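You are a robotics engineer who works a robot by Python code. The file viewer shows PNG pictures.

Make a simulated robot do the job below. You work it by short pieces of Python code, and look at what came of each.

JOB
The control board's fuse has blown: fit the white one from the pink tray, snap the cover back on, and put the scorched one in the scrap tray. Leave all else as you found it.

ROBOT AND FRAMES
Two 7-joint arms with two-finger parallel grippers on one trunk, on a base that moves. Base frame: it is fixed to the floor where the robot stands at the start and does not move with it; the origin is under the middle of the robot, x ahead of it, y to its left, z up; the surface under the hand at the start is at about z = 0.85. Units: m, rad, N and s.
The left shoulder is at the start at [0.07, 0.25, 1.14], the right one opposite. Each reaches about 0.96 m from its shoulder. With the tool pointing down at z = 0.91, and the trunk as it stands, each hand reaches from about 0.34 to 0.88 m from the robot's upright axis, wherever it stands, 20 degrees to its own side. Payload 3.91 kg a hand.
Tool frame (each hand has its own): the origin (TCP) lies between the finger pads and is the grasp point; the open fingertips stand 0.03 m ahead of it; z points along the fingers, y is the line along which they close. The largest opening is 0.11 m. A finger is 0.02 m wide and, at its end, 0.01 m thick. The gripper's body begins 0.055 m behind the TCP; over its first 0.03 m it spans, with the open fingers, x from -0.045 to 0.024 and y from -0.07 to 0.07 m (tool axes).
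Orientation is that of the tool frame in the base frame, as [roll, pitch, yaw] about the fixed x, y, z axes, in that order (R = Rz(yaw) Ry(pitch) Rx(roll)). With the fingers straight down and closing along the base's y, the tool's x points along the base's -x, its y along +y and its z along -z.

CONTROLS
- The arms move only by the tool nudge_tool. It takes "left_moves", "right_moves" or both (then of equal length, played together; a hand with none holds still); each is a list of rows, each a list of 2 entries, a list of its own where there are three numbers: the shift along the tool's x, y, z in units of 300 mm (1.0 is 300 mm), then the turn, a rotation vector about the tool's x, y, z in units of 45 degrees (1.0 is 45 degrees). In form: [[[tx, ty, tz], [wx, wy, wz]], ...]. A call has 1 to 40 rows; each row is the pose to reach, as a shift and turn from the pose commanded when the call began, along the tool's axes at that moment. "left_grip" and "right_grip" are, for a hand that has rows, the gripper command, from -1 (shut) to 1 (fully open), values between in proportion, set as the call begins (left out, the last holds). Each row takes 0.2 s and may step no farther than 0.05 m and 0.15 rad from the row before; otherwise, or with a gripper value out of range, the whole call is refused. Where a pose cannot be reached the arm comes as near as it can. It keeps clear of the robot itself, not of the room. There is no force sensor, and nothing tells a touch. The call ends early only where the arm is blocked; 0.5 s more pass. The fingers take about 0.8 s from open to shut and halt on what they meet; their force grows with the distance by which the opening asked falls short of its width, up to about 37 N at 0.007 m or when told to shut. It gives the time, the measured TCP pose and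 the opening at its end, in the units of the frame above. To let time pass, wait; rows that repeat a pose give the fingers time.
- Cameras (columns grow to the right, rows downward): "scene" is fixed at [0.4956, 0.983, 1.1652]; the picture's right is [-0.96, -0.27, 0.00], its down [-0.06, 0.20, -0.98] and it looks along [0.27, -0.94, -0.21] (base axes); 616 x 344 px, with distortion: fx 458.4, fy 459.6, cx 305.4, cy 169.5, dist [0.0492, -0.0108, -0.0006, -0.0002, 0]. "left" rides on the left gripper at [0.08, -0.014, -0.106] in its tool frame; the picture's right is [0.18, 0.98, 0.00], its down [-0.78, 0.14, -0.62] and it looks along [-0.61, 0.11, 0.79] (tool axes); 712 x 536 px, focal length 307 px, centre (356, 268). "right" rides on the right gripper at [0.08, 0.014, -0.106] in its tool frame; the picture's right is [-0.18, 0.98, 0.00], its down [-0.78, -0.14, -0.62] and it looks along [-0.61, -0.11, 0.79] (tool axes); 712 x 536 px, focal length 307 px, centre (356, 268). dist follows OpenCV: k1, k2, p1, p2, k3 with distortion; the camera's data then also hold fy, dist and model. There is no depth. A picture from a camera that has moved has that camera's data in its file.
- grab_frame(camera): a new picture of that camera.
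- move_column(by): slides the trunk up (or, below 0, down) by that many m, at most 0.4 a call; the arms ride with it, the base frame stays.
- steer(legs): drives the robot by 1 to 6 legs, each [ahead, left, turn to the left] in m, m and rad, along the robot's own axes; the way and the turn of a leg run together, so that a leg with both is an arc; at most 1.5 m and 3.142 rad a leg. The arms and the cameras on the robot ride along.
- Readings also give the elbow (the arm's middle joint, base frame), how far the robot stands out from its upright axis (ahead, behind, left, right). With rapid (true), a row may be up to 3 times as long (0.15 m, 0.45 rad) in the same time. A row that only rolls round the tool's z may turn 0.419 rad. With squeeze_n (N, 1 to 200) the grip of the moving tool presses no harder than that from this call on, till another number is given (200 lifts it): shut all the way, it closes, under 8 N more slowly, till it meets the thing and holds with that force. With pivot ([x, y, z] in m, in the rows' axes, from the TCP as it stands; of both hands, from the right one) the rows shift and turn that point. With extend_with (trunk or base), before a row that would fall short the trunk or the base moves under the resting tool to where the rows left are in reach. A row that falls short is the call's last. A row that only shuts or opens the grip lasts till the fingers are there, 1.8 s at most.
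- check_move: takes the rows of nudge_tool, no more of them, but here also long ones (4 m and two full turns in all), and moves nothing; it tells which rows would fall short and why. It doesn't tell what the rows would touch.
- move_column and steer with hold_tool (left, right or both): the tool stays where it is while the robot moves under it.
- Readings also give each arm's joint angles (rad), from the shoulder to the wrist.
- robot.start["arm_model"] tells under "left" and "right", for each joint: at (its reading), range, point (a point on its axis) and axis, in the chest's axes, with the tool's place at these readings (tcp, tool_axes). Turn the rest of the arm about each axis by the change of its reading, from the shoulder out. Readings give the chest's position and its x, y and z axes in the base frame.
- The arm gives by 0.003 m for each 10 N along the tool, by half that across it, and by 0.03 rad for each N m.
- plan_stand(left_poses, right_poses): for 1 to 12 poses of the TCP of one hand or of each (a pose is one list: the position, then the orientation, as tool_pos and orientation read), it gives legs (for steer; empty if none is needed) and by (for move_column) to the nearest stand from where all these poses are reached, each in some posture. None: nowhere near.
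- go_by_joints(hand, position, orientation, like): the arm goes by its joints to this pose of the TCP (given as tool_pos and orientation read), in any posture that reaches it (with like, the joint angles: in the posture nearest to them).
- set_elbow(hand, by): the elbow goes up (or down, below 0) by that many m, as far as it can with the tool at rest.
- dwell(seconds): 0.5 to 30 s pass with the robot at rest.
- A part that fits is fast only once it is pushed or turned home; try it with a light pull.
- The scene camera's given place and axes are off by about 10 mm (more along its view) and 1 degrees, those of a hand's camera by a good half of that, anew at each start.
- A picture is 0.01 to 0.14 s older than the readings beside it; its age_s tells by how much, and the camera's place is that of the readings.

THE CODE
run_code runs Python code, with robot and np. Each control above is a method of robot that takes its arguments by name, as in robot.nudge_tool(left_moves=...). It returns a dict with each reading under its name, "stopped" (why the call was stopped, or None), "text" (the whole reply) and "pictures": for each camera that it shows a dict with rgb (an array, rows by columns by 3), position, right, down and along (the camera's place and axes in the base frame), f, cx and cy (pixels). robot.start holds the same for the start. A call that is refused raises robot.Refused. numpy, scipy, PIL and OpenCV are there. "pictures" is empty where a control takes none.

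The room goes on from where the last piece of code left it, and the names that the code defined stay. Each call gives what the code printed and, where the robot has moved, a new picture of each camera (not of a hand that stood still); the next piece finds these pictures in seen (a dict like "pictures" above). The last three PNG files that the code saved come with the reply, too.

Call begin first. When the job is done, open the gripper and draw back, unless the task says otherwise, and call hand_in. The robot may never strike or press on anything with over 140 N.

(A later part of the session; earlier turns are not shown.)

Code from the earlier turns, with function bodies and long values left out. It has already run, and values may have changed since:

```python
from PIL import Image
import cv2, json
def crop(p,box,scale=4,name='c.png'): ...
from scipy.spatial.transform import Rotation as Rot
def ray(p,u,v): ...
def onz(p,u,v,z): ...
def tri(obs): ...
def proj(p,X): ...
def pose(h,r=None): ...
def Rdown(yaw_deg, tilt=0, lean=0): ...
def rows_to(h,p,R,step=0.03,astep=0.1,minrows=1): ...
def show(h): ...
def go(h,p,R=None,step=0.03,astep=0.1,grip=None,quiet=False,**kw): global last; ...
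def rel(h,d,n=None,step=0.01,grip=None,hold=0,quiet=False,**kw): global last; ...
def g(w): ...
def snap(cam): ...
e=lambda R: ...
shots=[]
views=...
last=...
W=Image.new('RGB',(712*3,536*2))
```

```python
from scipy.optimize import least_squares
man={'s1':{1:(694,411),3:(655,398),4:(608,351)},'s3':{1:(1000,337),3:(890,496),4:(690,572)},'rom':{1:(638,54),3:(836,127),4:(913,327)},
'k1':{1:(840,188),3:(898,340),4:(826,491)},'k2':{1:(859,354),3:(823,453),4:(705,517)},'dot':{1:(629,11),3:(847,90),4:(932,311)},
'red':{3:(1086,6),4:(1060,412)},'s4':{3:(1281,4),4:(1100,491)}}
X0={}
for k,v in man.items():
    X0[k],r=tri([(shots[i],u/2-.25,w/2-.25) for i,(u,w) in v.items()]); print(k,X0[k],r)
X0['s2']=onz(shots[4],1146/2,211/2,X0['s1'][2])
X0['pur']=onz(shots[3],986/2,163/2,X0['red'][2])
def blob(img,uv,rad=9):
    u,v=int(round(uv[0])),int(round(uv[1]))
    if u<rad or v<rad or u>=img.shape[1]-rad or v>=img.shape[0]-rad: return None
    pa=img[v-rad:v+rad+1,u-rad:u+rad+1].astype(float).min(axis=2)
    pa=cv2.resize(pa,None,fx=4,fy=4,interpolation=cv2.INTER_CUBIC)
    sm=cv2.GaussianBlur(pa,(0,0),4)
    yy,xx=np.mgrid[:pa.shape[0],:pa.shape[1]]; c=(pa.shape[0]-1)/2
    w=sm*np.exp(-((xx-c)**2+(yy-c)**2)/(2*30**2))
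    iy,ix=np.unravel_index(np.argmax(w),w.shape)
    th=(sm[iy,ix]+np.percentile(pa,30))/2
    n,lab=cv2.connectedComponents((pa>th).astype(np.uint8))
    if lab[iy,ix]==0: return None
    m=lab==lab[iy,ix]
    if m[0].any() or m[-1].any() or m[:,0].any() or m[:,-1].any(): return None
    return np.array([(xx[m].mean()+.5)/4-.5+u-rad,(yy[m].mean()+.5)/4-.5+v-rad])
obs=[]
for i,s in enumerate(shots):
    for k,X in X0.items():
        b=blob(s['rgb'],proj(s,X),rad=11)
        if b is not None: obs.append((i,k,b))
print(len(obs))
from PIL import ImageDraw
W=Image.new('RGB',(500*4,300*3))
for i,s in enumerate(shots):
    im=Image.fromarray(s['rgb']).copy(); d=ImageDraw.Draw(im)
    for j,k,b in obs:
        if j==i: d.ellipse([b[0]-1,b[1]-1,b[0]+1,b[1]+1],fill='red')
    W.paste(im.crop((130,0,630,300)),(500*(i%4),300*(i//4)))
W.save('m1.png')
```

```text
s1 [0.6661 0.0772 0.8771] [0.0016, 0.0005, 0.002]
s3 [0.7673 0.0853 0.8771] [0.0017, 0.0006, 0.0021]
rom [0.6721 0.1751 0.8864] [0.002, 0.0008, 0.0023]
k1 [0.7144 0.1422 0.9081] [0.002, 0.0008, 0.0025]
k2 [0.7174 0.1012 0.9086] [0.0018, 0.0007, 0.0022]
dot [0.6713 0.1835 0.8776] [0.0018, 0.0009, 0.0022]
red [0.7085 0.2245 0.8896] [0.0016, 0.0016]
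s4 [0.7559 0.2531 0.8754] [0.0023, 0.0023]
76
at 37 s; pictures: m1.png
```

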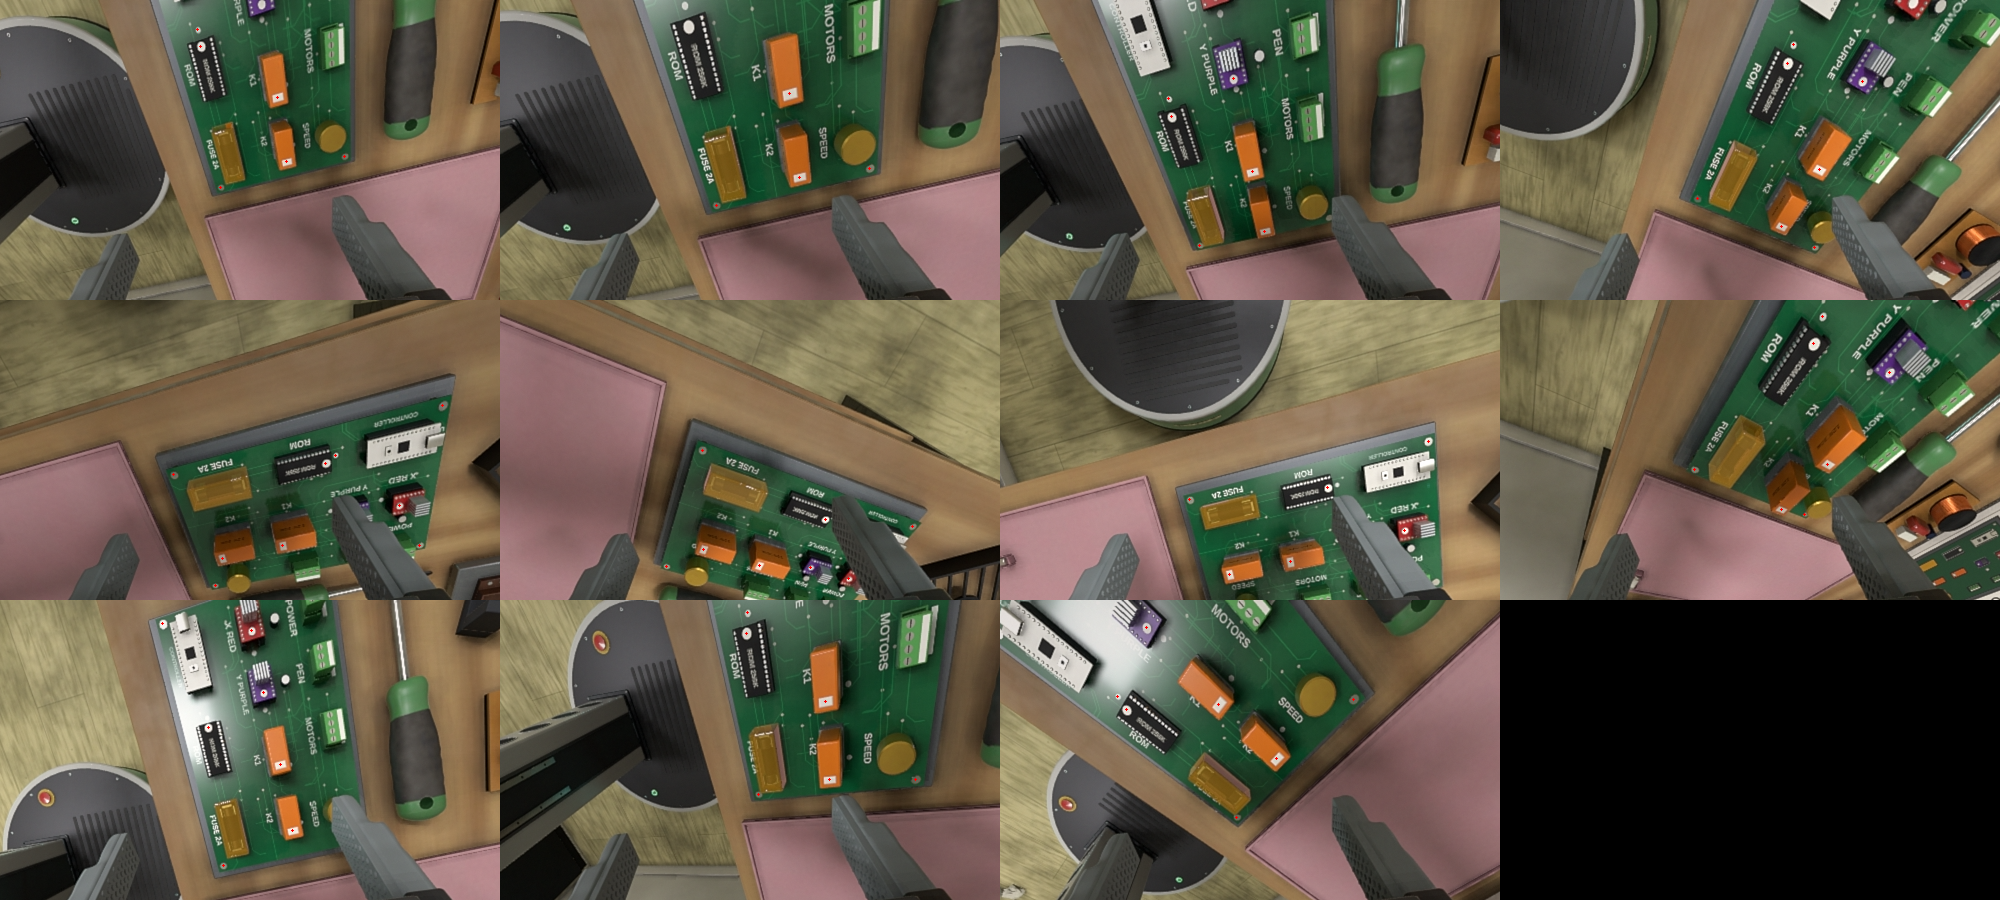

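```python
keys=list(X0)
def camT(s): return np.array(s['position']),Rot.from_matrix(np.array([s['right'],s['down'],s['along']]).T)
rels=[(s['tR'].inv().apply(camT(s)[0]-s['tp']),s['tR'].inv()*camT(s)[1]) for s in shots]
tn=np.mean([r[0] for r in rels],0); Rn=Rot.concatenate([r[1] for r in rels]).mean()
print('nominal',tn,np.std([r[0] for r in rels],0),np.std([(Rn.inv()*r[1]).as_rotvec() for r in rels],0))
print(Rn.as_matrix().T)
def fit(mode,sp=0.0005,sr=0.002,fitf=False):
    if mode=='cam': T=[(camT(s)[0]-(camT(s)[1]*Rn.inv()).apply(tn),camT(s)[1]*Rn.inv()) for s in shots]
    else: T=[(s['tp'],s['tR']) for s in shots]
    n=len(shots)
    def res(x):
        t=tn+x[:3];Rm=Rn*Rot.from_rotvec(x[3:6]);f=306.7+x[6]*(1 if fitf else 0)
        X=x[7:7+3*len(keys)].reshape(-1,3);D=x[7+3*len(keys):].reshape(-1,6)
        C=[]
        for i in range(n):
            R=T[i][1]*Rot.from_rotvec(D[i,3:]);p=T[i][0]+D[i,:3]
            C.append((p+R.apply(t),(R*Rm).as_matrix()))
        o=[]
        for i,k,b in obs:
            d=C[i][1].T@(X[keys.index(k)]-C[i][0])
            o+=list((np.array([355.5+f*d[0]/d[2],267.5+f*d[1]/d[2]])-b)/0.25)
        return np.r_[o,(D[:,:3]/sp).ravel(),(D[:,3:]/sr).ravel(),x[:3]/0.006,x[3:6]/0.012,x[6]/5]
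    x0=np.r_[np.zeros(7),np.array([X0[k] for k in keys]).ravel(),np.zeros(6*n)]
    r=least_squares(res,x0,loss='soft_l1',x_scale='jac')
    x=r.x; cov=np.linalg.inv(r.jac.T@r.jac)
    D=x[7+3*len(keys):].reshape(-1,6)
    print(mode,'cost',r.cost,'mount',x[:7],'sd',np.sqrt(np.diag(cov))[:7],'px rms',np.sqrt(np.mean(r.fun[:2*len(obs)]**2))*.25,'D',D.std(0))
    return x,T
xa,Ta=fit('cam');xb,Tb=fit('tool');xc,Tc=fit('cam',fitf=True)
for j,k in enumerate(keys): print(k,xa[7+3*j:10+3*j],xb[7+3*j:10+3*j])
```

```text
nominal [ 0.0797  0.0148 -0.1063] [0.0008 0.0006 0.001 ] [0.0008 0.0015 0.0009]
[[-0.1783  0.984   0.0008]
 [-0.7754 -0.14   -0.6157]
 [-0.6057 -0.1104  0.788 ]]
code8:28: RuntimeWarning: invalid value encountered in sqrt
  print(mode,'cost',r.cost,'mount',x[:7],'sd',np.sqrt(np.diag(cov))[:7],'px rms',np.sqrt(np.mean(r.fun[:2*len(obs)]**2))*.25,'D',D.std(0))
cam cost 106.9032297788369 mount [ 0.0093  0.0008 -0.0089 -0.0134 -0.0072  0.0092 -0.    ] sd [0.0012 0.0006 0.0019 0.0024 0.0032 0.0043 5.    ] px rms 0.9458482740504802 D [0.0004 0.0004 0.0006 0.0006 0.0006 0.0005]
tool cost 107.75879422623333 mount [ 0.0093  0.0003 -0.0099 -0.0132 -0.0082  0.0106  0.    ] sd [0.0011 0.0006 0.002  0.0023 0.0033 0.0044 5.    ] px rms 0.9409435574121467 D [0.0004 0.0005 0.0006 0.0006 0.0003 0.0007]
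cam cost 106.5199245796624 mount [ 0.0091  0.0007 -0.0086 -0.0136 -0.0075  0.0096 -1.0744] sd [0.0013 0.0006 0.0019 0.0024 0.0033 0.0044 1.2317] px rms 0.9434956459438011 D [0.0004 0.0004 0.0006 0.0006 0.0006 0.0006]
s1 [0.6636 0.0752 0.8734] [0.6629 0.0748 0.8746]
s3 [0.773  0.0823 0.8731] [0.7721 0.0818 0.8745]
rom [0.6715 0.1801 0.8821] [0.671  0.1796 0.8834]
k1 [0.7168 0.1444 0.9054] [0.7162 0.1439 0.9067]
k2 [0.7198 0.0997 0.9054] [0.7191 0.0992 0.9067]
dot [0.671  0.1889 0.8723] [0.6705 0.1884 0.8736]
red [0.711  0.2316 0.8864] [0.7105 0.2311 0.8878]
s4 [0.6974 0.212  0.9515] [0.627  0.1571 1.0389]
s2 [0.6515 0.2541 0.8733] [0.6511 0.2536 0.8746]
pur [0.7135 0.1937 0.8866] [0.713  0.1931 0.8879]
at 37 s; pictures: none, as the robot has not moved
```

```python
obs=[o for o in obs if o[1]!='s4']; X0.pop('s4',None); keys=list(X0)
xa,Ta=fit('cam');xb,Tb=fit('tool')
for j,k in enumerate(keys): print(k,xa[7+3*j:10+3*j],xb[7+3*j:10+3*j])
tm=tn+xa[:3];Rm=Rn*Rot.from_rotvec(xa[3:6])
def toolproj(X):
    d=Rm.inv().apply(np.array(X)-tm); return np.array([355.5+306.7*d[0]/d[2],267.5+306.7*d[1]/d[2]])
def overlay(img,pts,box,scale,name,lines=()):
    im=Image.fromarray(img).crop(box); im=im.resize((im.width*scale,im.height*scale),Image.BICUBIC); d=ImageDraw.Draw(im)
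    T=lambda q:((q[0]+.5-box[0])*scale,(q[1]+.5-box[1])*scale)
    for q in pts:
        u,v=T(q); d.ellipse([u-2,v-2,u+2,v+2],fill='red')
    for a,b in lines: d.line([T(a),T(b)],fill='cyan',width=1)
    if name: im.save(name)
    return im
pts=[toolproj([x,y,z]) for x in(-.01,.01) for y in(-.055,.055) for z in (0.03,0.0)]
overlay(shots[1]['rgb'],pts,(180,170,560,350),4,'m2.png')
```

```text
cam cost 106.9032297734827 mount [ 0.0093  0.0008 -0.0089 -0.0134 -0.0072  0.0092  0.    ] sd [0.0012 0.0006 0.0019 0.0024 0.0032 0.0043 5.    ] px rms 0.9521330563105539 D [0.0004 0.0004 0.0006 0.0006 0.0006 0.0005]
tool cost 107.75879408502868 mount [ 0.0093  0.0003 -0.0099 -0.0132 -0.0082  0.0106 -0.    ] sd [0.0011 0.0006 0.002  0.0023 0.0033 0.0044 5.    ] px rms 0.9471957411163281 D [0.0004 0.0005 0.0006 0.0006 0.0003 0.0007]
s1 [0.6636 0.0752 0.8734] [0.6629 0.0748 0.8746]
s3 [0.773  0.0823 0.8731] [0.7721 0.0818 0.8745]
rom [0.6715 0.1801 0.8821] [0.671  0.1796 0.8834]
k1 [0.7168 0.1444 0.9054] [0.7162 0.1439 0.9067]
k2 [0.7198 0.0997 0.9054] [0.7191 0.0992 0.9067]
dot [0.671  0.1889 0.8723] [0.6705 0.1884 0.8736]
red [0.711  0.2316 0.8864] [0.7105 0.2311 0.8878]
s2 [0.6515 0.2541 0.8733] [0.6511 0.2536 0.8746]
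pur [0.7135 0.1937 0.8866] [0.713  0.1931 0.8879]
at 37 s; pictures: m2.png
```

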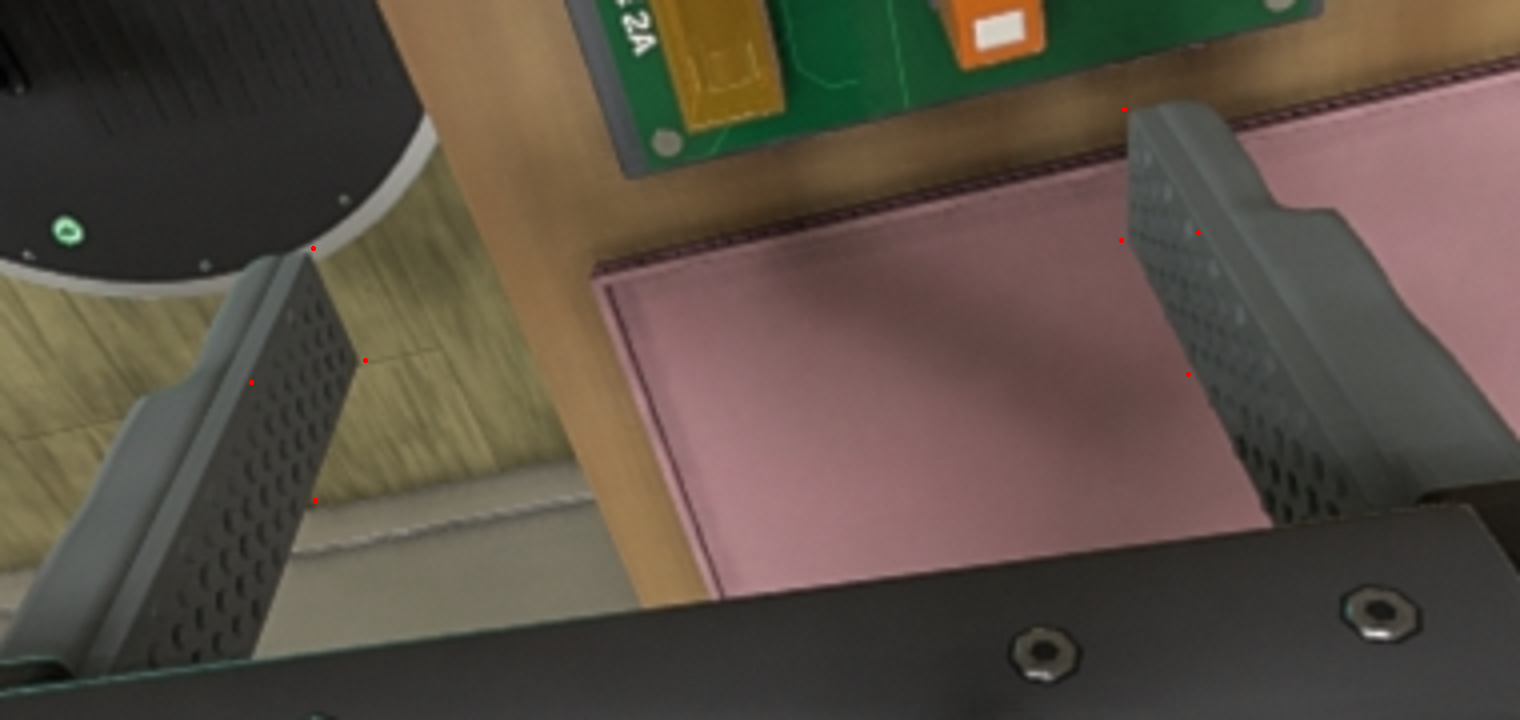

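```python
def resid(x,T):
    t=tn+x[:3];Rm=Rn*Rot.from_rotvec(x[3:6]);X=x[7:7+3*len(keys)].reshape(-1,3);D=x[7+3*len(keys):].reshape(-1,6);o=[]
    for i,k,b in obs:
        R=T[i][1]*Rot.from_rotvec(D[i,3:]);p=T[i][0]+D[i,:3]
        d=(R*Rm).inv().apply(X[keys.index(k)]-p-R.apply(t)); o.append(np.array([355.5+306.7*d[0]/d[2],267.5+306.7*d[1]/d[2]])-b)
    return np.array(o)
rs=np.linalg.norm(resid(xa,Ta),axis=1)
print([(obs[j][0],obs[j][1],round(rs[j],1)) for j in np.where(rs>0.6)[0]])
obs=[o for o,r in zip(obs,rs) if r<0.8]
xa,Ta=fit('cam');xb,Tb=fit('tool')
LM={k:xa[7+3*j:10+3*j] for j,k in enumerate(keys)}
a=LM['s2']-LM['s1'];b=LM['s3']-LM['s1']
print(np.degrees(np.arctan2(-a[0],a[1])),np.degrees(np.arctan2(b[1],b[0])),np.linalg.norm(a),np.linalg.norm(b))
BY=3.8
go('right',[0.677,0.104,0.97],Rdown(-90+BY),step=0.025,astep=0.09)
fs=[]
for w in (0.034,0.008,0.0):
    rel('right',[0,0,0],grip=g(w),hold=3)
    fs.append(snap('right')); fs[-1]['gap']=last['right_finger_gap']
W=Image.new('RGB',(1500,900))
for i,s in enumerate(fs):
    w=s['gap']/2
    pts=[toolproj([x,y,z]) for x in(-.01,.01) for y in(-w,w) for z in (0.03,)]
    W.paste(overlay(s['rgb'],pts,(312,130,412,310),5,None),(500*i,0))
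W.save('m3.png')
```

```text
[(5, 'dot', np.float64(7.1)), (6, 's3', np.float64(1.6)), (6, 'dot', np.float64(9.1))]
cam cost 19.15666697727655 mount [ 0.0092  0.0007 -0.0089 -0.0132 -0.0068  0.0085  0.    ] sd [0.0012 0.0006 0.0018 0.0023 0.0032 0.0043 5.    ] px rms 0.07720629111810573 D [0.0004 0.0004 0.0006 0.0006 0.0006 0.0005]
tool cost 20.20634323363891 mount [ 0.0091  0.0002 -0.0099 -0.0132 -0.0077  0.0098 -0.    ] sd [0.0011 0.0006 0.002  0.0023 0.0033 0.0043 5.    ] px rms 0.08391499406787464 D [0.0003 0.0005 0.0006 0.0005 0.0003 0.0007]
3.8757124282736806 3.8107001161628267 0.17923935287087286 0.10958157808467477
right pos [0.6755 0.1047 0.9718] rpy [3.137 0.008 1.631] gap 0.1099 stopped None t 38.9
right pos [0.6759 0.105  0.9719] rpy [3.141 0.009 1.633] gap 0.0345 stopped None t 40.2
right pos [0.6764 0.1047 0.972 ] rpy [-3.14   0.011  1.631] gap 0.0088 stopped None t 41.4
right pos [0.6768 0.1049 0.9709] rpy [-3.139  0.002  1.63 ] gap 0.0001 stopped None t 42.6
at 43 s; pictures: scene, right, m3.png
```

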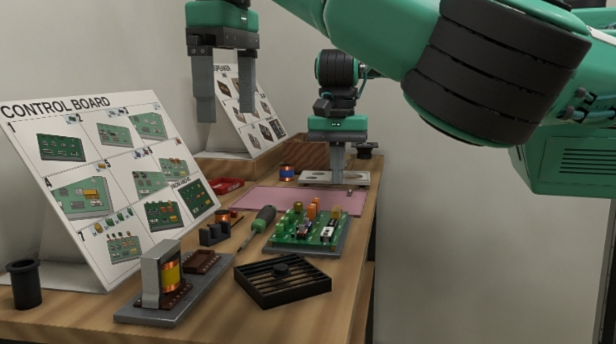

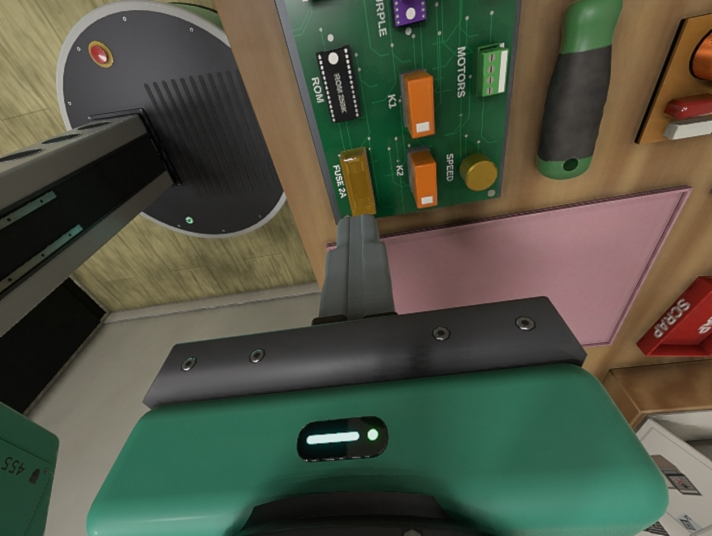

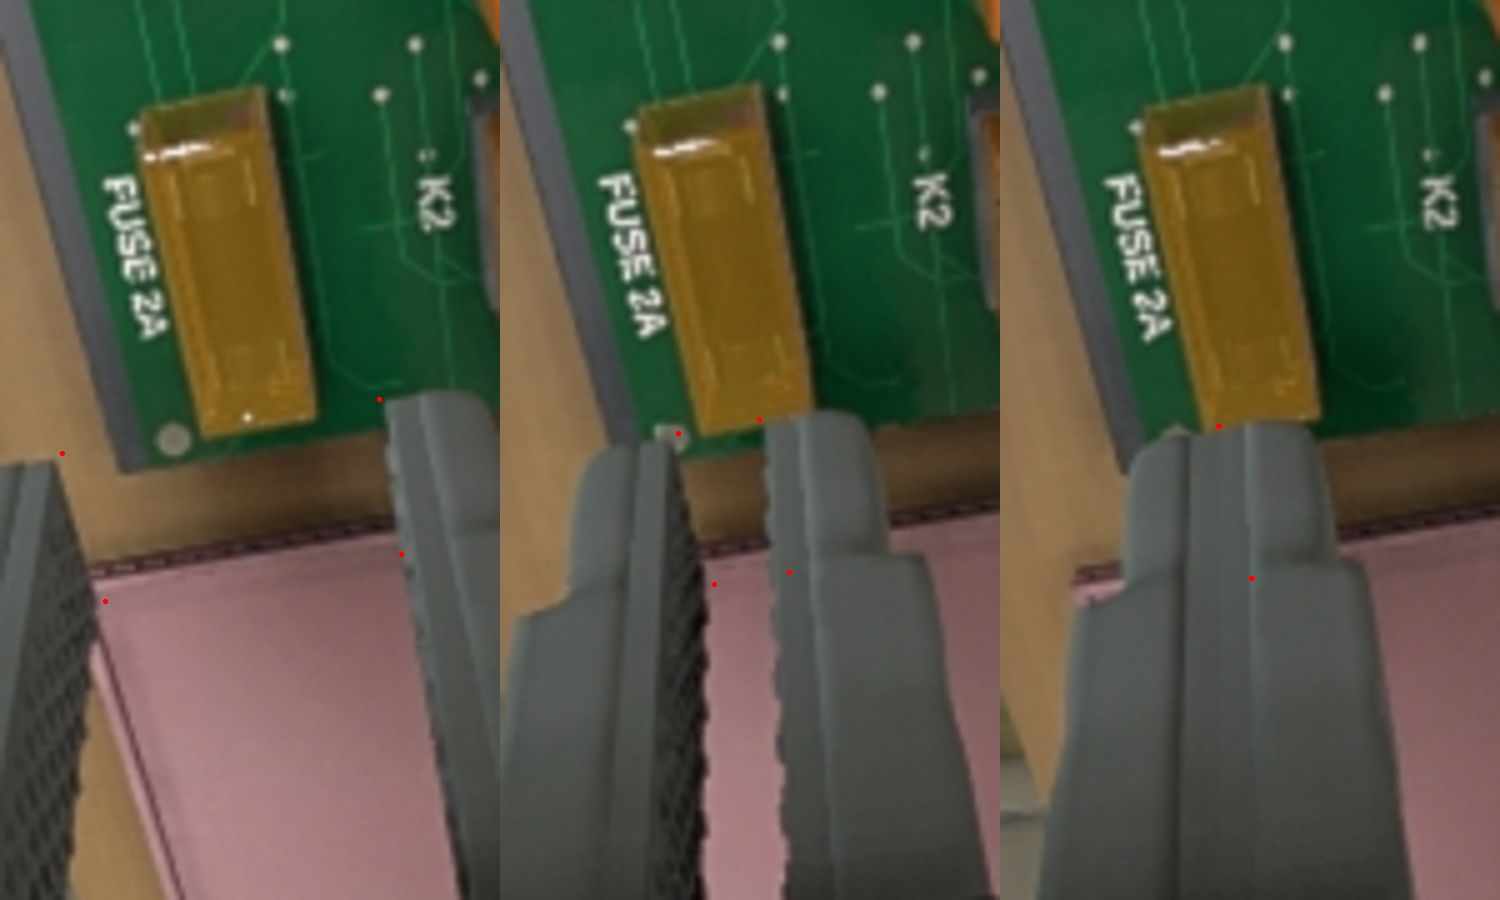

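```python
tm=tn+xa[:3];Rm=Rn*Rot.from_rotvec(xa[3:6])
def mk(s,p,R):
    q=dict(s); M=(R*Rm).as_matrix()
    q.update(position=p+R.apply(tm),right=M[:,0],down=M[:,1],along=M[:,2],cx=355.5,cy=267.5,tp=p,tR=R); return q
D=xa[7+3*len(keys):].reshape(-1,6)
CS=[mk(s,Ta[i][0]+D[i,:3],Ta[i][1]*Rot.from_rotvec(D[i,3:])) for i,s in enumerate(shots[:11])]
BY=3.85; RB=Rot.from_euler('z',BY,degrees=True); OB=LM['s1'].copy(); OB[2]=0
B=lambda x,y,z: OB+RB.apply([x,y,z])
toB=lambda X: RB.inv().apply(np.array(X)-OB)
for k in LM: print(k,toB(LM[k]))
def boxlines(s,c,hx,hy,z0,z1):
    V={(i,j,k):proj(s,B(c[0]+i*hx,c[1]+j*hy,z1 if k else z0)) for i in(-1,1) for j in(-1,1) for k in(0,1)}
    return [(V[a],V[b]) for a in V for b in V if a<b and sum(x!=y for x,y in zip(a,b))==1]
def sheet(views,center,linef,name,half=45,scale=5,cols=4):
    rows=(len(views)+cols-1)//cols; S=2*half*scale
    W=Image.new('RGB',(S*min(cols,len(views)),S*rows))
    for i,s in enumerate(views):
        u,v=np.round(proj(s,center)).astype(int)
        W.paste(overlay(s['rgb'],[],(u-half,v-half,u+half,v+half),scale,None,linef(s) if linef else ()),(S*(i%cols),S*(i//cols)))
        print(i,(u-half,v-half),end='; ')
    W.save(name)
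sheet([CS[i] for i in (1,3,4,5,6,7,9,10)],B(0.014,0.027,0.88),None,'m4.png')
```

```text
s1 [0.     0.     0.8736]
s3 [ 0.1096 -0.0001  0.8733]
rom [0.0149 0.1041 0.8822]
k1 [0.0577 0.0655 0.9055]
k2 [0.0577 0.0207 0.9056]
dot [0.0149 0.113  0.8725]
red [0.0577 0.1529 0.8865]
s2 [-0.0001  0.1792  0.8733]
pur [0.0577 0.1149 0.8867]
0 (np.int64(310), np.int64(124)); 1 (np.int64(314), np.int64(134)); 2 (np.int64(300), np.int64(143)); 3 (np.int64(317), np.int64(140)); 4 (np.int64(311), np.int64(165)); 5 (np.int64(316), np.int64(111)); 6 (np.int64(353), np.int64(118)); 7 (np.int64(307), np.int64(142));
at 43 s; pictures: m4.png
```

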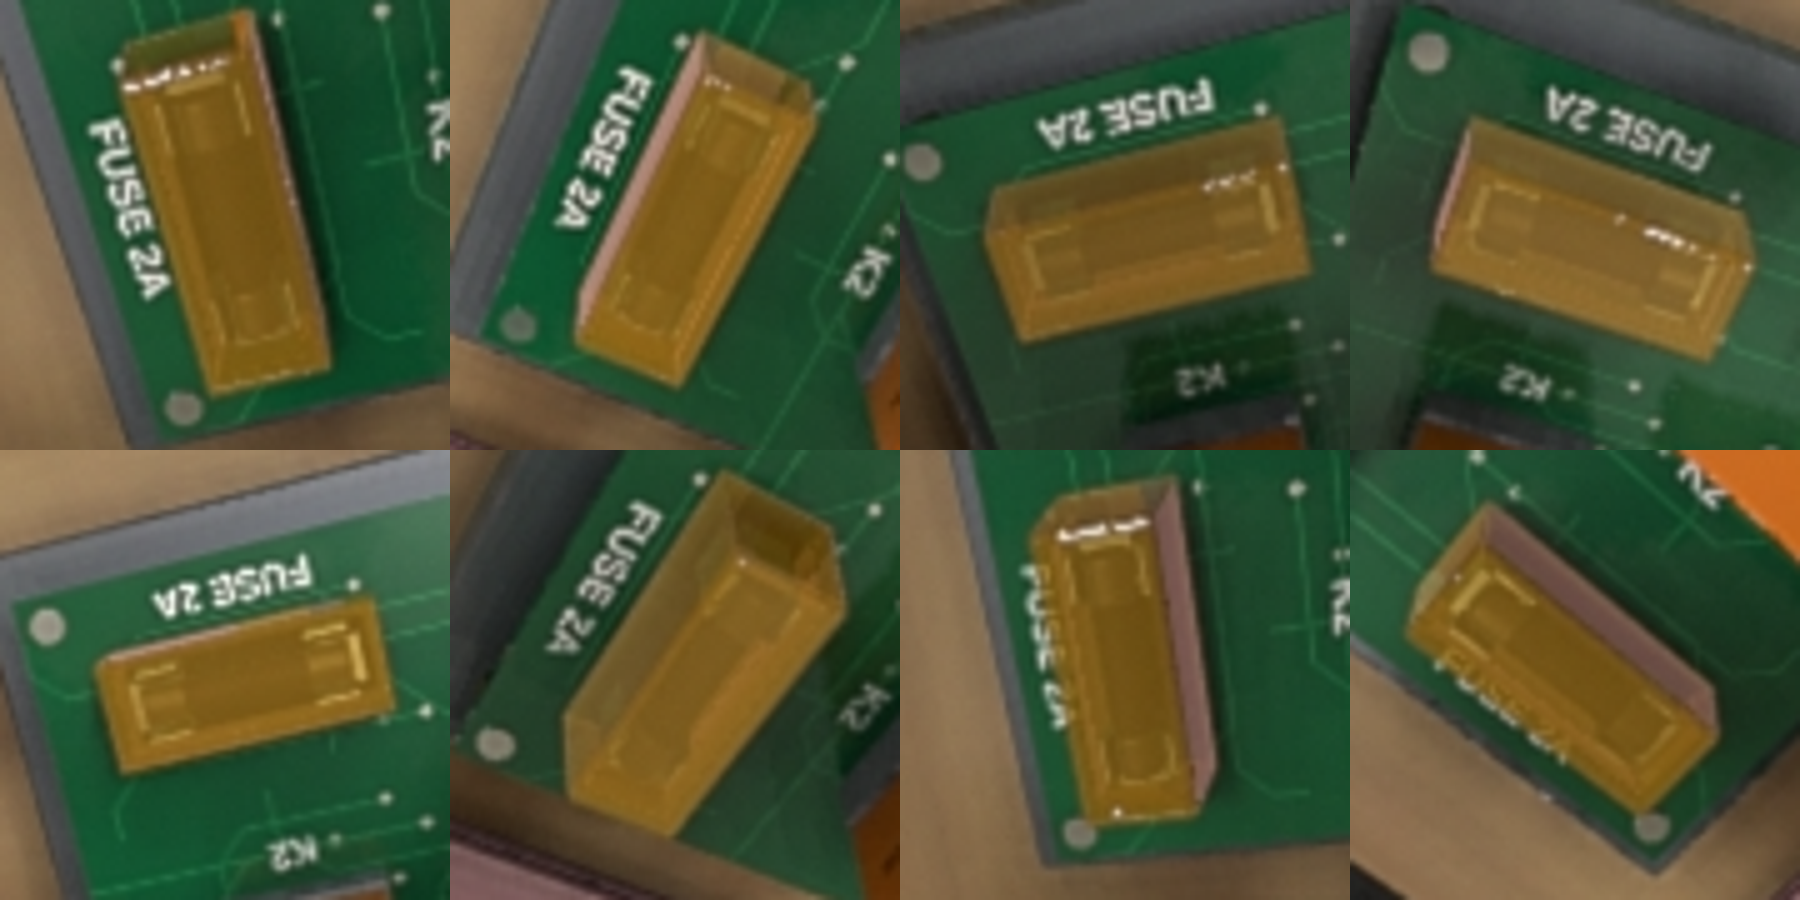

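```python
org={1:(310,124,0,0),3:(314,134,450,0),4:(300,143,900,0),5:(317,140,1350,0),6:(311,165,0,450),7:(316,111,450,450),9:(353,118,900,450),10:(307,142,1350,450)}
def pk(i,X,Y):
    a,b,c,d=org[i]; return (CS[i],a+(X-c)/5-.5,b+(Y-d)/5-.5)
cs={'top x+ y-':[pk(1,331,368),pk(3,681,389),pk(4,1024,344),pk(5,1431,268),pk(6,124,775),pk(7,668,838)],
'top x- y-':[pk(1,212,398),pk(3,574,341),pk(7,567,795),pk(10,1640,815),pk(6,95,668)],
'top x+ y+':[pk(4,1311,272),pk(5,1711,362),pk(6,397,708),pk(7,848,607),pk(3,818,120)],
'top x- y+':[pk(10,1405,632),pk(6,377,598),pk(5,1755,262),pk(9,1030,540)],
'bot x- y+':[pk(3,703,31),pk(4,1280,117),pk(7,725,469),pk(5,1743,212)],
'bot x+ y+':[pk(1,252,9),pk(9,1177,474),pk(10,1490,501)]}
for k,v in cs.items():
    X,r=tri(v); print(k,toB(X),r)
```

```text
top x+ y- [0.0234 0.0086 0.8893] [0.0001, 0.0003, 0.0004, 0.0003, 0.0002, 0.0003]
top x- y- [0.0067 0.0085 0.8889] [0.0004, 0.0003, 0.0001, 0.0002, 0.0003]
top x+ y+ [0.0231 0.0513 0.889 ] [0.0003, 0.0001, 0.0002, 0.0001, 0.0003]
top x- y+ [0.0067 0.0511 0.8892] [0.0003, 0.0006, 0.0003, 0.0006]
bot x- y+ [0.007  0.051  0.8718] [0.0, 0.0001, 0.0002, 0.0002]
bot x+ y+ [0.0233 0.0509 0.8722] [0.0, 0.0002, 0.0002]
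at 43 s; pictures: none, as the robot has not moved
```

```python
# more marks: small bright vias on the board plane, found in view 1 and confirmed in the others
def blob2(img,uv,rad):
    return blob(img,uv,rad)
s=CS[1]; im=s['rgb'].astype(float).min(axis=2)
dog=cv2.GaussianBlur(im,(0,0),1.0)-cv2.GaussianBlur(im,(0,0),3)
from scipy.ndimage import maximum_filter
pkx=np.argwhere((dog==maximum_filter(dog,7))&(dog>20))
VI={}
for v,u in pkx:
    X=onz(s,u,v,0.8723); b=toB(X)
    if not(0<b[0]<0.11 and 0<b[1]<0.13): continue
    ob=[]
    for c in CS:
        q=proj(c,X); bb=blob(c['rgb'],q,4)
        if bb is not None and np.linalg.norm(bb-q)<1.2: ob.append((c,*bb))
    if len(ob)>=7:
        X,r=tri(ob)
        if max(r)<0.0003 and abs(X[2]-0.8723)<0.0007: VI['v%d'%len(VI)]=X; print(toB(X),len(ob),max(r))
def localize(s,verbose=True):
    p0,R0=camT(s)[0]-(camT(s)[1]*Rn.inv()).apply(tn),camT(s)[1]*Rn.inv()
    q=mk(s,p0,R0)
    for stage in (0,1):
        ob=[]
        for k,X in list(LM.items())+(list(VI.items()) if stage else []):
            u=proj(q,X); b=blob(s['rgb'],u,5 if k in VI else 13)
            if b is not None and np.linalg.norm(b-u)<(1.2 if stage else 6): ob.append((k,X,b))
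        def res(x):
            c=mk(s,p0+x[:3],R0*Rot.from_rotvec(x[3:]))
            return np.r_[np.array([(proj(c,X)-b)/0.2 for k,X,b in ob]).ravel(),x[:3]/0.0007,x[3:]/0.0015]
        r=least_squares(res,np.zeros(6),loss='soft_l1',x_scale=1e-3)
        q=mk(s,p0+r.x[:3],R0*Rot.from_rotvec(r.x[3:]))
    tip=q['tp']+q['tR'].apply([0,0,0.03])
    if verbose: print('marks',len(ob),'rms',round(float(np.sqrt(np.mean(r.fun[:-6]**2))*.2),2) if ob else None,'corr',r.x[:3],'tipB',toB(tip),'rot err',(RG.inv()*q['tR']).as_rotvec())
    q['tip']=tip
    return q
RG=Rdown(-90+BY)
def look(): 
    return localize(snap('right'))
def corr(dp,R=None,n=2,hold=1,**kw):
    # shift by dp (base), and turn to R from the located pose
    global last
    p0,R0=pose('right')
    w=np.zeros(3) if R is None else R
    d=R0.inv().apply(dp)
    rows=[[(d*i/n/0.3).tolist(),(np.array(w)*i/n/(np.pi/4)).tolist()] for i in range(1,n+1)]
    last=robot.nudge_tool(right_moves=rows+[rows[-1]]*hold,**kw)
    if last['stopped']: print('STOP',last['stopped'])
def servo(tipB,iters=3,tol=0.0003,step=0.008):
    for it in range(iters+1):
        q=look(); w=(q['tR'].inv()*RG).as_rotvec()
        e=B(*tipB)-q['tip']
        if it==iters or (np.abs(e).max()<tol and np.abs(w).max()<0.004): return q
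        dp=(B(*tipB)-RG.apply([0,0,0.03]))-q['tp']
        corr(dp,w,n=max(1,int(np.ceil(np.linalg.norm(dp)/step))))
CX,CY=0.0149,0.0298
rel('right',[0,0,0],grip=g(0.030),hold=2)
q=servo([CX,CY,0.915],iters=3)
show('right')
```

```text
[0.0482 0.103  0.8724] 11 0.0001
[0.0866 0.0586 0.8725] 9 0.0001
[0.0905 0.0449 0.8725] 10 0.0002
[0.0445 0.0522 0.8725] 11 0.0002
[0.0268 0.0558 0.8727] 10 0.0001
[0.0527 0.0461 0.8725] 9 0.0001
[0.0392 0.0466 0.8726] 11 0.0001
right pos [0.6747 0.1048 0.9721] rpy [3.139 0.001 1.631] gap 0.0301 stopped None t 43.8
marks 14 rms 0.05 corr [-0.0006  0.0003  0.0005] tipB [0.0148 0.0291 0.9412] rot err [-0.0043 -0.0016  0.0052]
marks 14 rms 0.07 corr [ 0.0003 -0.0006  0.0003] tipB [0.0139 0.0288 0.9158] rot err [ 0.0034 -0.0037 -0.0009]
marks 14 rms 0.1 corr [-0.0002  0.0006  0.0009] tipB [0.015  0.0296 0.9151] rot err [ 0.0045 -0.0049 -0.001 ]
marks 14 rms 0.08 corr [ 0.0002 -0.0003  0.0011] tipB [0.0146 0.0303 0.9152] rot err [-0.0014  0.0048 -0.    ]
right pos [0.6761 0.1062 0.9458] rpy [-3.141 -0.005  1.638] gap 0.0301 stopped None t 46.3
at 46 s; pictures: scene, right
```

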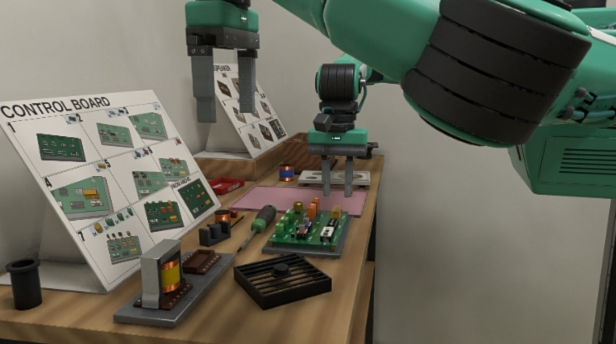

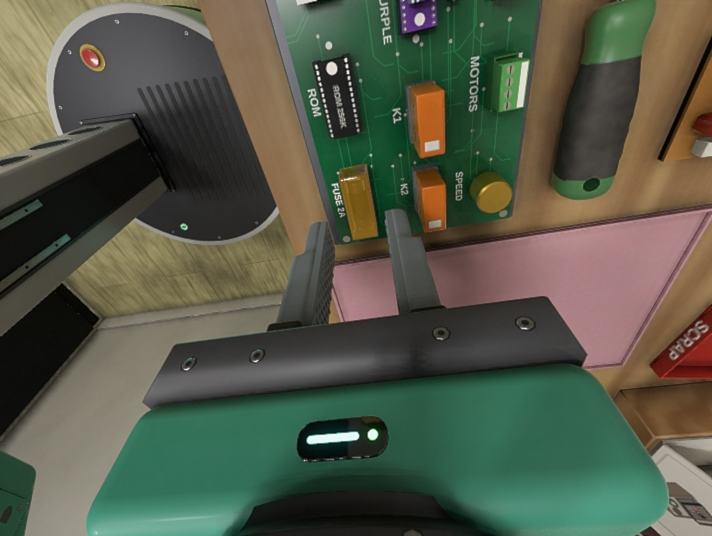

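```python
rel('right',[0,0,0],grip=g(0.026),hold=1)
q=servo([CX,CY,0.895],iters=1)
q=servo([CX,CY,0.877],iters=3,step=0.005)
show('right')
overlay(q['rgb'],[],(280,130,460,310),5,'m5.png',boxlines(q,(CX,CY),0.0082,0.0213,0.872,0.889))
```

```text
right pos [0.6764 0.1061 0.9459] rpy [-3.141 -0.003  1.638] gap 0.0261 stopped None t 47.1
marks 14 rms 0.08 corr [ 0.0001 -0.0002  0.0011] tipB [0.0148 0.0302 0.9153] rot err [-0.0008  0.0038 -0.0004]
marks 14 rms 0.12 corr [-0.0007  0.0004  0.0004] tipB [0.0151 0.0299 0.8947] rot err [-0.0003  0.0048 -0.0002]
marks 14 rms 0.12 corr [-0.0007  0.0004  0.0005] tipB [0.0151 0.0299 0.8947] rot err [-0.0003  0.0048 -0.0002]
marks 13 rms 0.11 corr [-0.0003 -0.0004  0.0006] tipB [0.0152 0.0293 0.8761] rot err [-0.0006 -0.0061 -0.0007]
marks 13 rms 0.1 corr [-0.0003 -0.001  -0.0008] tipB [0.0152 0.03   0.8773] rot err [-0.0069  0.0036 -0.0001]
marks 13 rms 0.08 corr [-0.0004 -0.0007  0.0008] tipB [0.0143 0.0301 0.8765] rot err [ 0.0022  0.0005 -0.0004]
right pos [0.6755 0.1057 0.9063] rpy [-3.137  0.001  1.638] gap 0.0261 stopped None t 50.6
at 51 s; pictures: scene, right, m5.png
```

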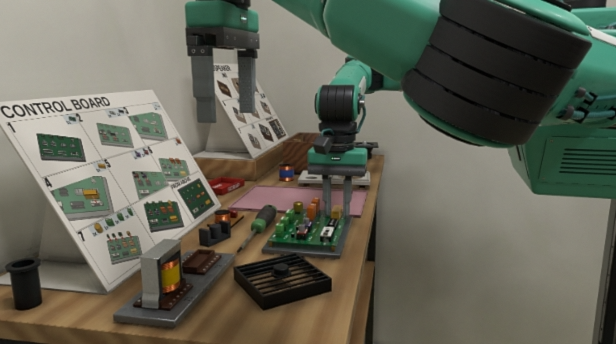

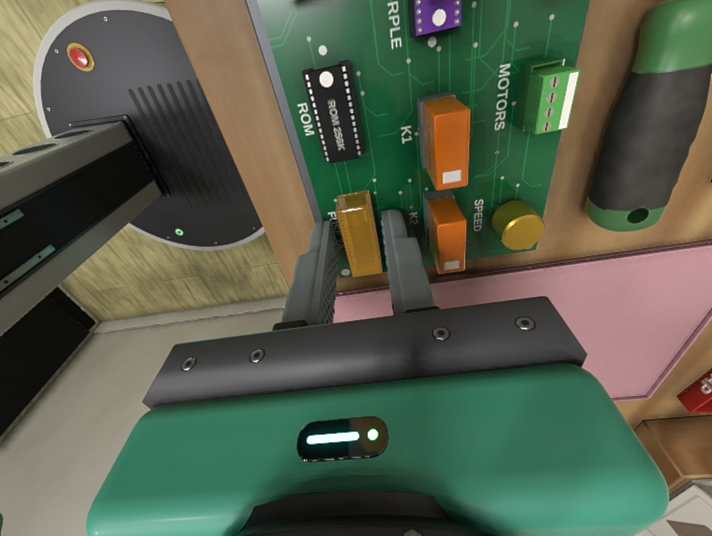

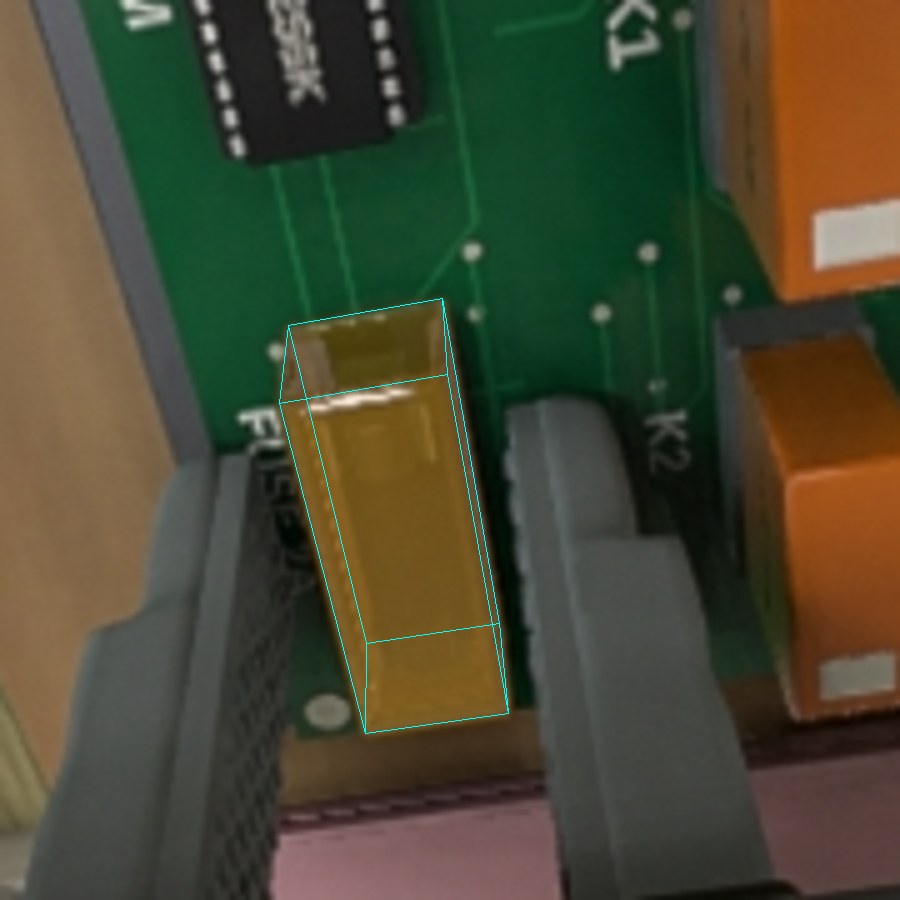

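```python
corr(RB.apply([0.0005,0,0.0003]),n=1)
q=look()
rel('right',[0,0,0],grip=-1,hold=4,squeeze_n=20)
qg=look(); cover_grip=qg
ims=[qg]
for k in range(3):
    rel('right',[0,0,0.003],n=3)
    ims.append(look())
W=Image.new('RGB',(1800,750))
for i,s in enumerate(ims): W.paste(overlay(s['rgb'],[],(315,160,405,310),5,None,boxlines(s,(CX,CY),0.0082,0.0213,0.872,0.8721)),(450*i,0))
W.save('m6.png')
```

```text
marks 13 rms 0.1 corr [-0.0003 -0.0002 -0.0001] tipB [0.0148 0.0298 0.8777] rot err [0.0032 0.0007 0.0002]
right pos [0.6758 0.1053 0.9069] rpy [-3.134  0.003  1.639] gap 0.0164 stopped None t 52.8
marks 12 rms 0.08 corr [-0.0001  0.0002 -0.0003] tipB [0.0149 0.0295 0.8768] rot err [ 0.0052 -0.0031 -0.0001]
right pos [0.6767 0.1066 0.91  ] rpy [-3.134  0.003  1.639] gap 0.0164 stopped None t 53.8
marks 12 rms 0.09 corr [-0.0011  0.0001  0.0009] tipB [0.0149 0.0306 0.8802] rot err [ 0.0068 -0.0024 -0.0007]
right pos [0.6759 0.1063 0.9135] rpy [-3.135  0.005  1.638] gap 0.0164 stopped None t 54.7
marks 14 rms 0.36 corr [ 0.0003 -0.0007  0.0003] tipB [0.0139 0.0301 0.8827] rot err [ 0.0052 -0.0017  0.0007]
right pos [0.6756 0.1075 0.9167] rpy [-3.135  0.004  1.639] gap 0.0164 stopped None t 55.6
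marks 13 rms 0.21 corr [-0.0011 -0.0005  0.0009] tipB [0.0145 0.0306 0.8869] rot err [ 0.0061 -0.0014 -0.0003]
at 56 s; pictures: scene, right, m6.png
```

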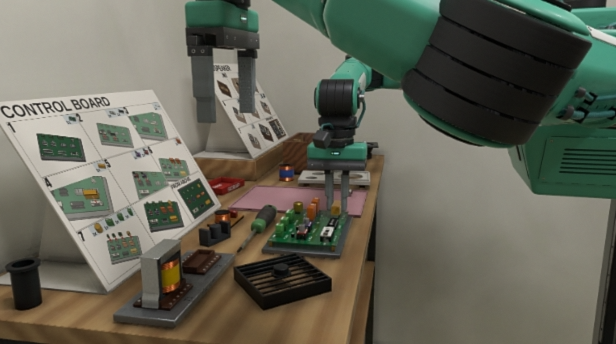

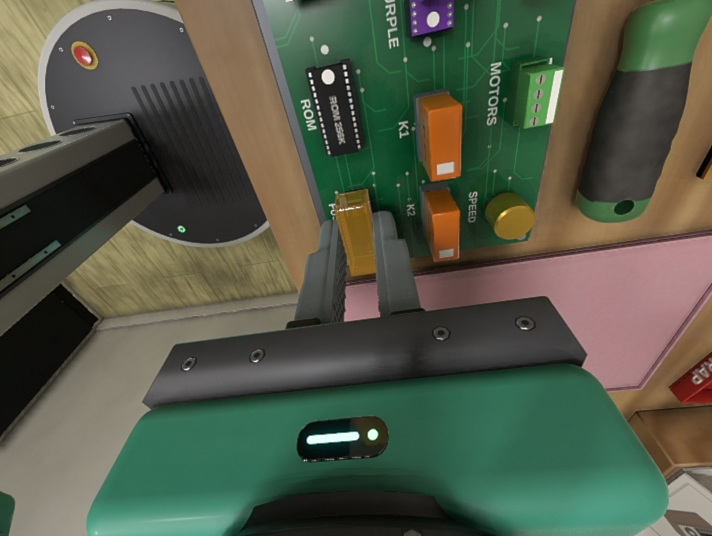

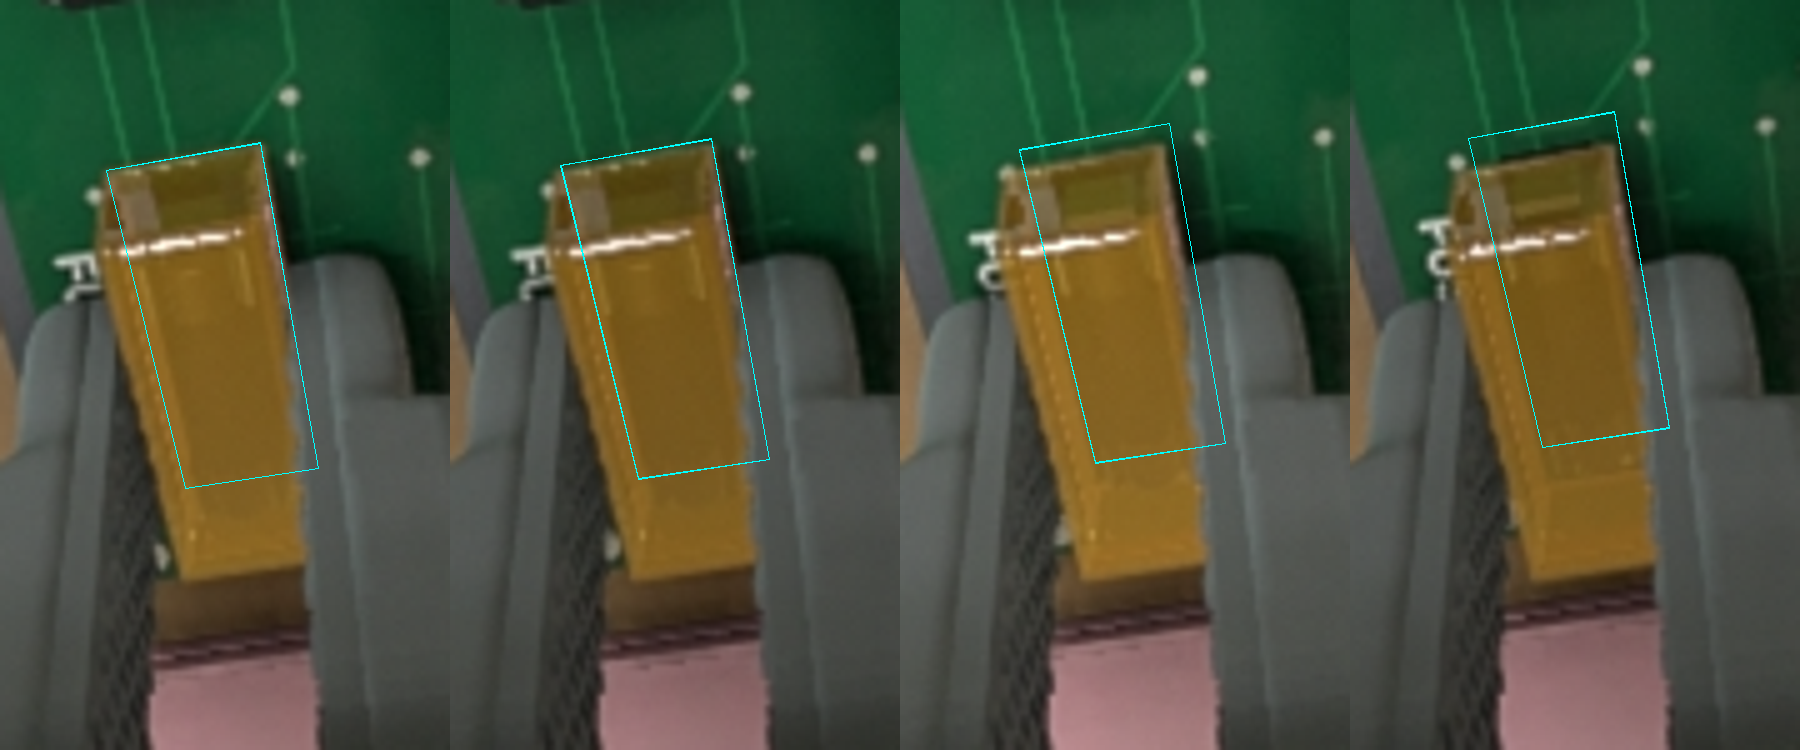

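```python
rel('right',[0,0,0.015],step=0.004)
rel('right',[0,0,0.04],step=0.015)
q1=look()
go('right',[0.70,0.04,0.965],RG,step=0.02)
q2=look()
go('right',[0.72,-0.04,0.95],RG,step=0.02)
q3=look()
sheet([q1,q2],B(CX,CY,0.88),None,'m7.png',half=50,scale=7)
Image.fromarray(q2['rgb']).resize((1424,1072),Image.BICUBIC).save('m8.png')
```

```text
right pos [0.6763 0.1048 0.9312] rpy [-3.135  0.004  1.639] gap 0.0164 stopped None t 56.9
right pos [0.6774 0.1057 0.9705] rpy [-3.135  0.002  1.639] gap 0.0164 stopped None t 57.8
marks 13 rms 0.05 corr [0.     0.0002 0.0002] tipB [0.0153 0.0297 0.9406] rot err [ 0.0057 -0.003  -0.0003]
right pos [0.6991 0.0402 0.967 ] rpy [3.14  0.    1.639] gap 0.0164 stopped None t 59.0
marks 8 rms 0.06 corr [-0.0002  0.0006  0.0003] tipB [ 0.0337 -0.0373  0.9374] rot err [-0.0018  0.0016  0.0001]
right pos [ 0.7195 -0.0409  0.9477] rpy [-3.141  0.     1.639] gap 0.0164 stopped None t 60.5
marks 0 rms None corr [0. 0. 0.] tipB [ 0.0491 -0.1201  0.9175] rot err [-0.0006  0.0005 -0.0006]
0 (np.int64(308), np.int64(135)); 1 (np.int64(254), np.int64(34));
at 60 s; pictures: scene, right, m7.png, m8.png
```

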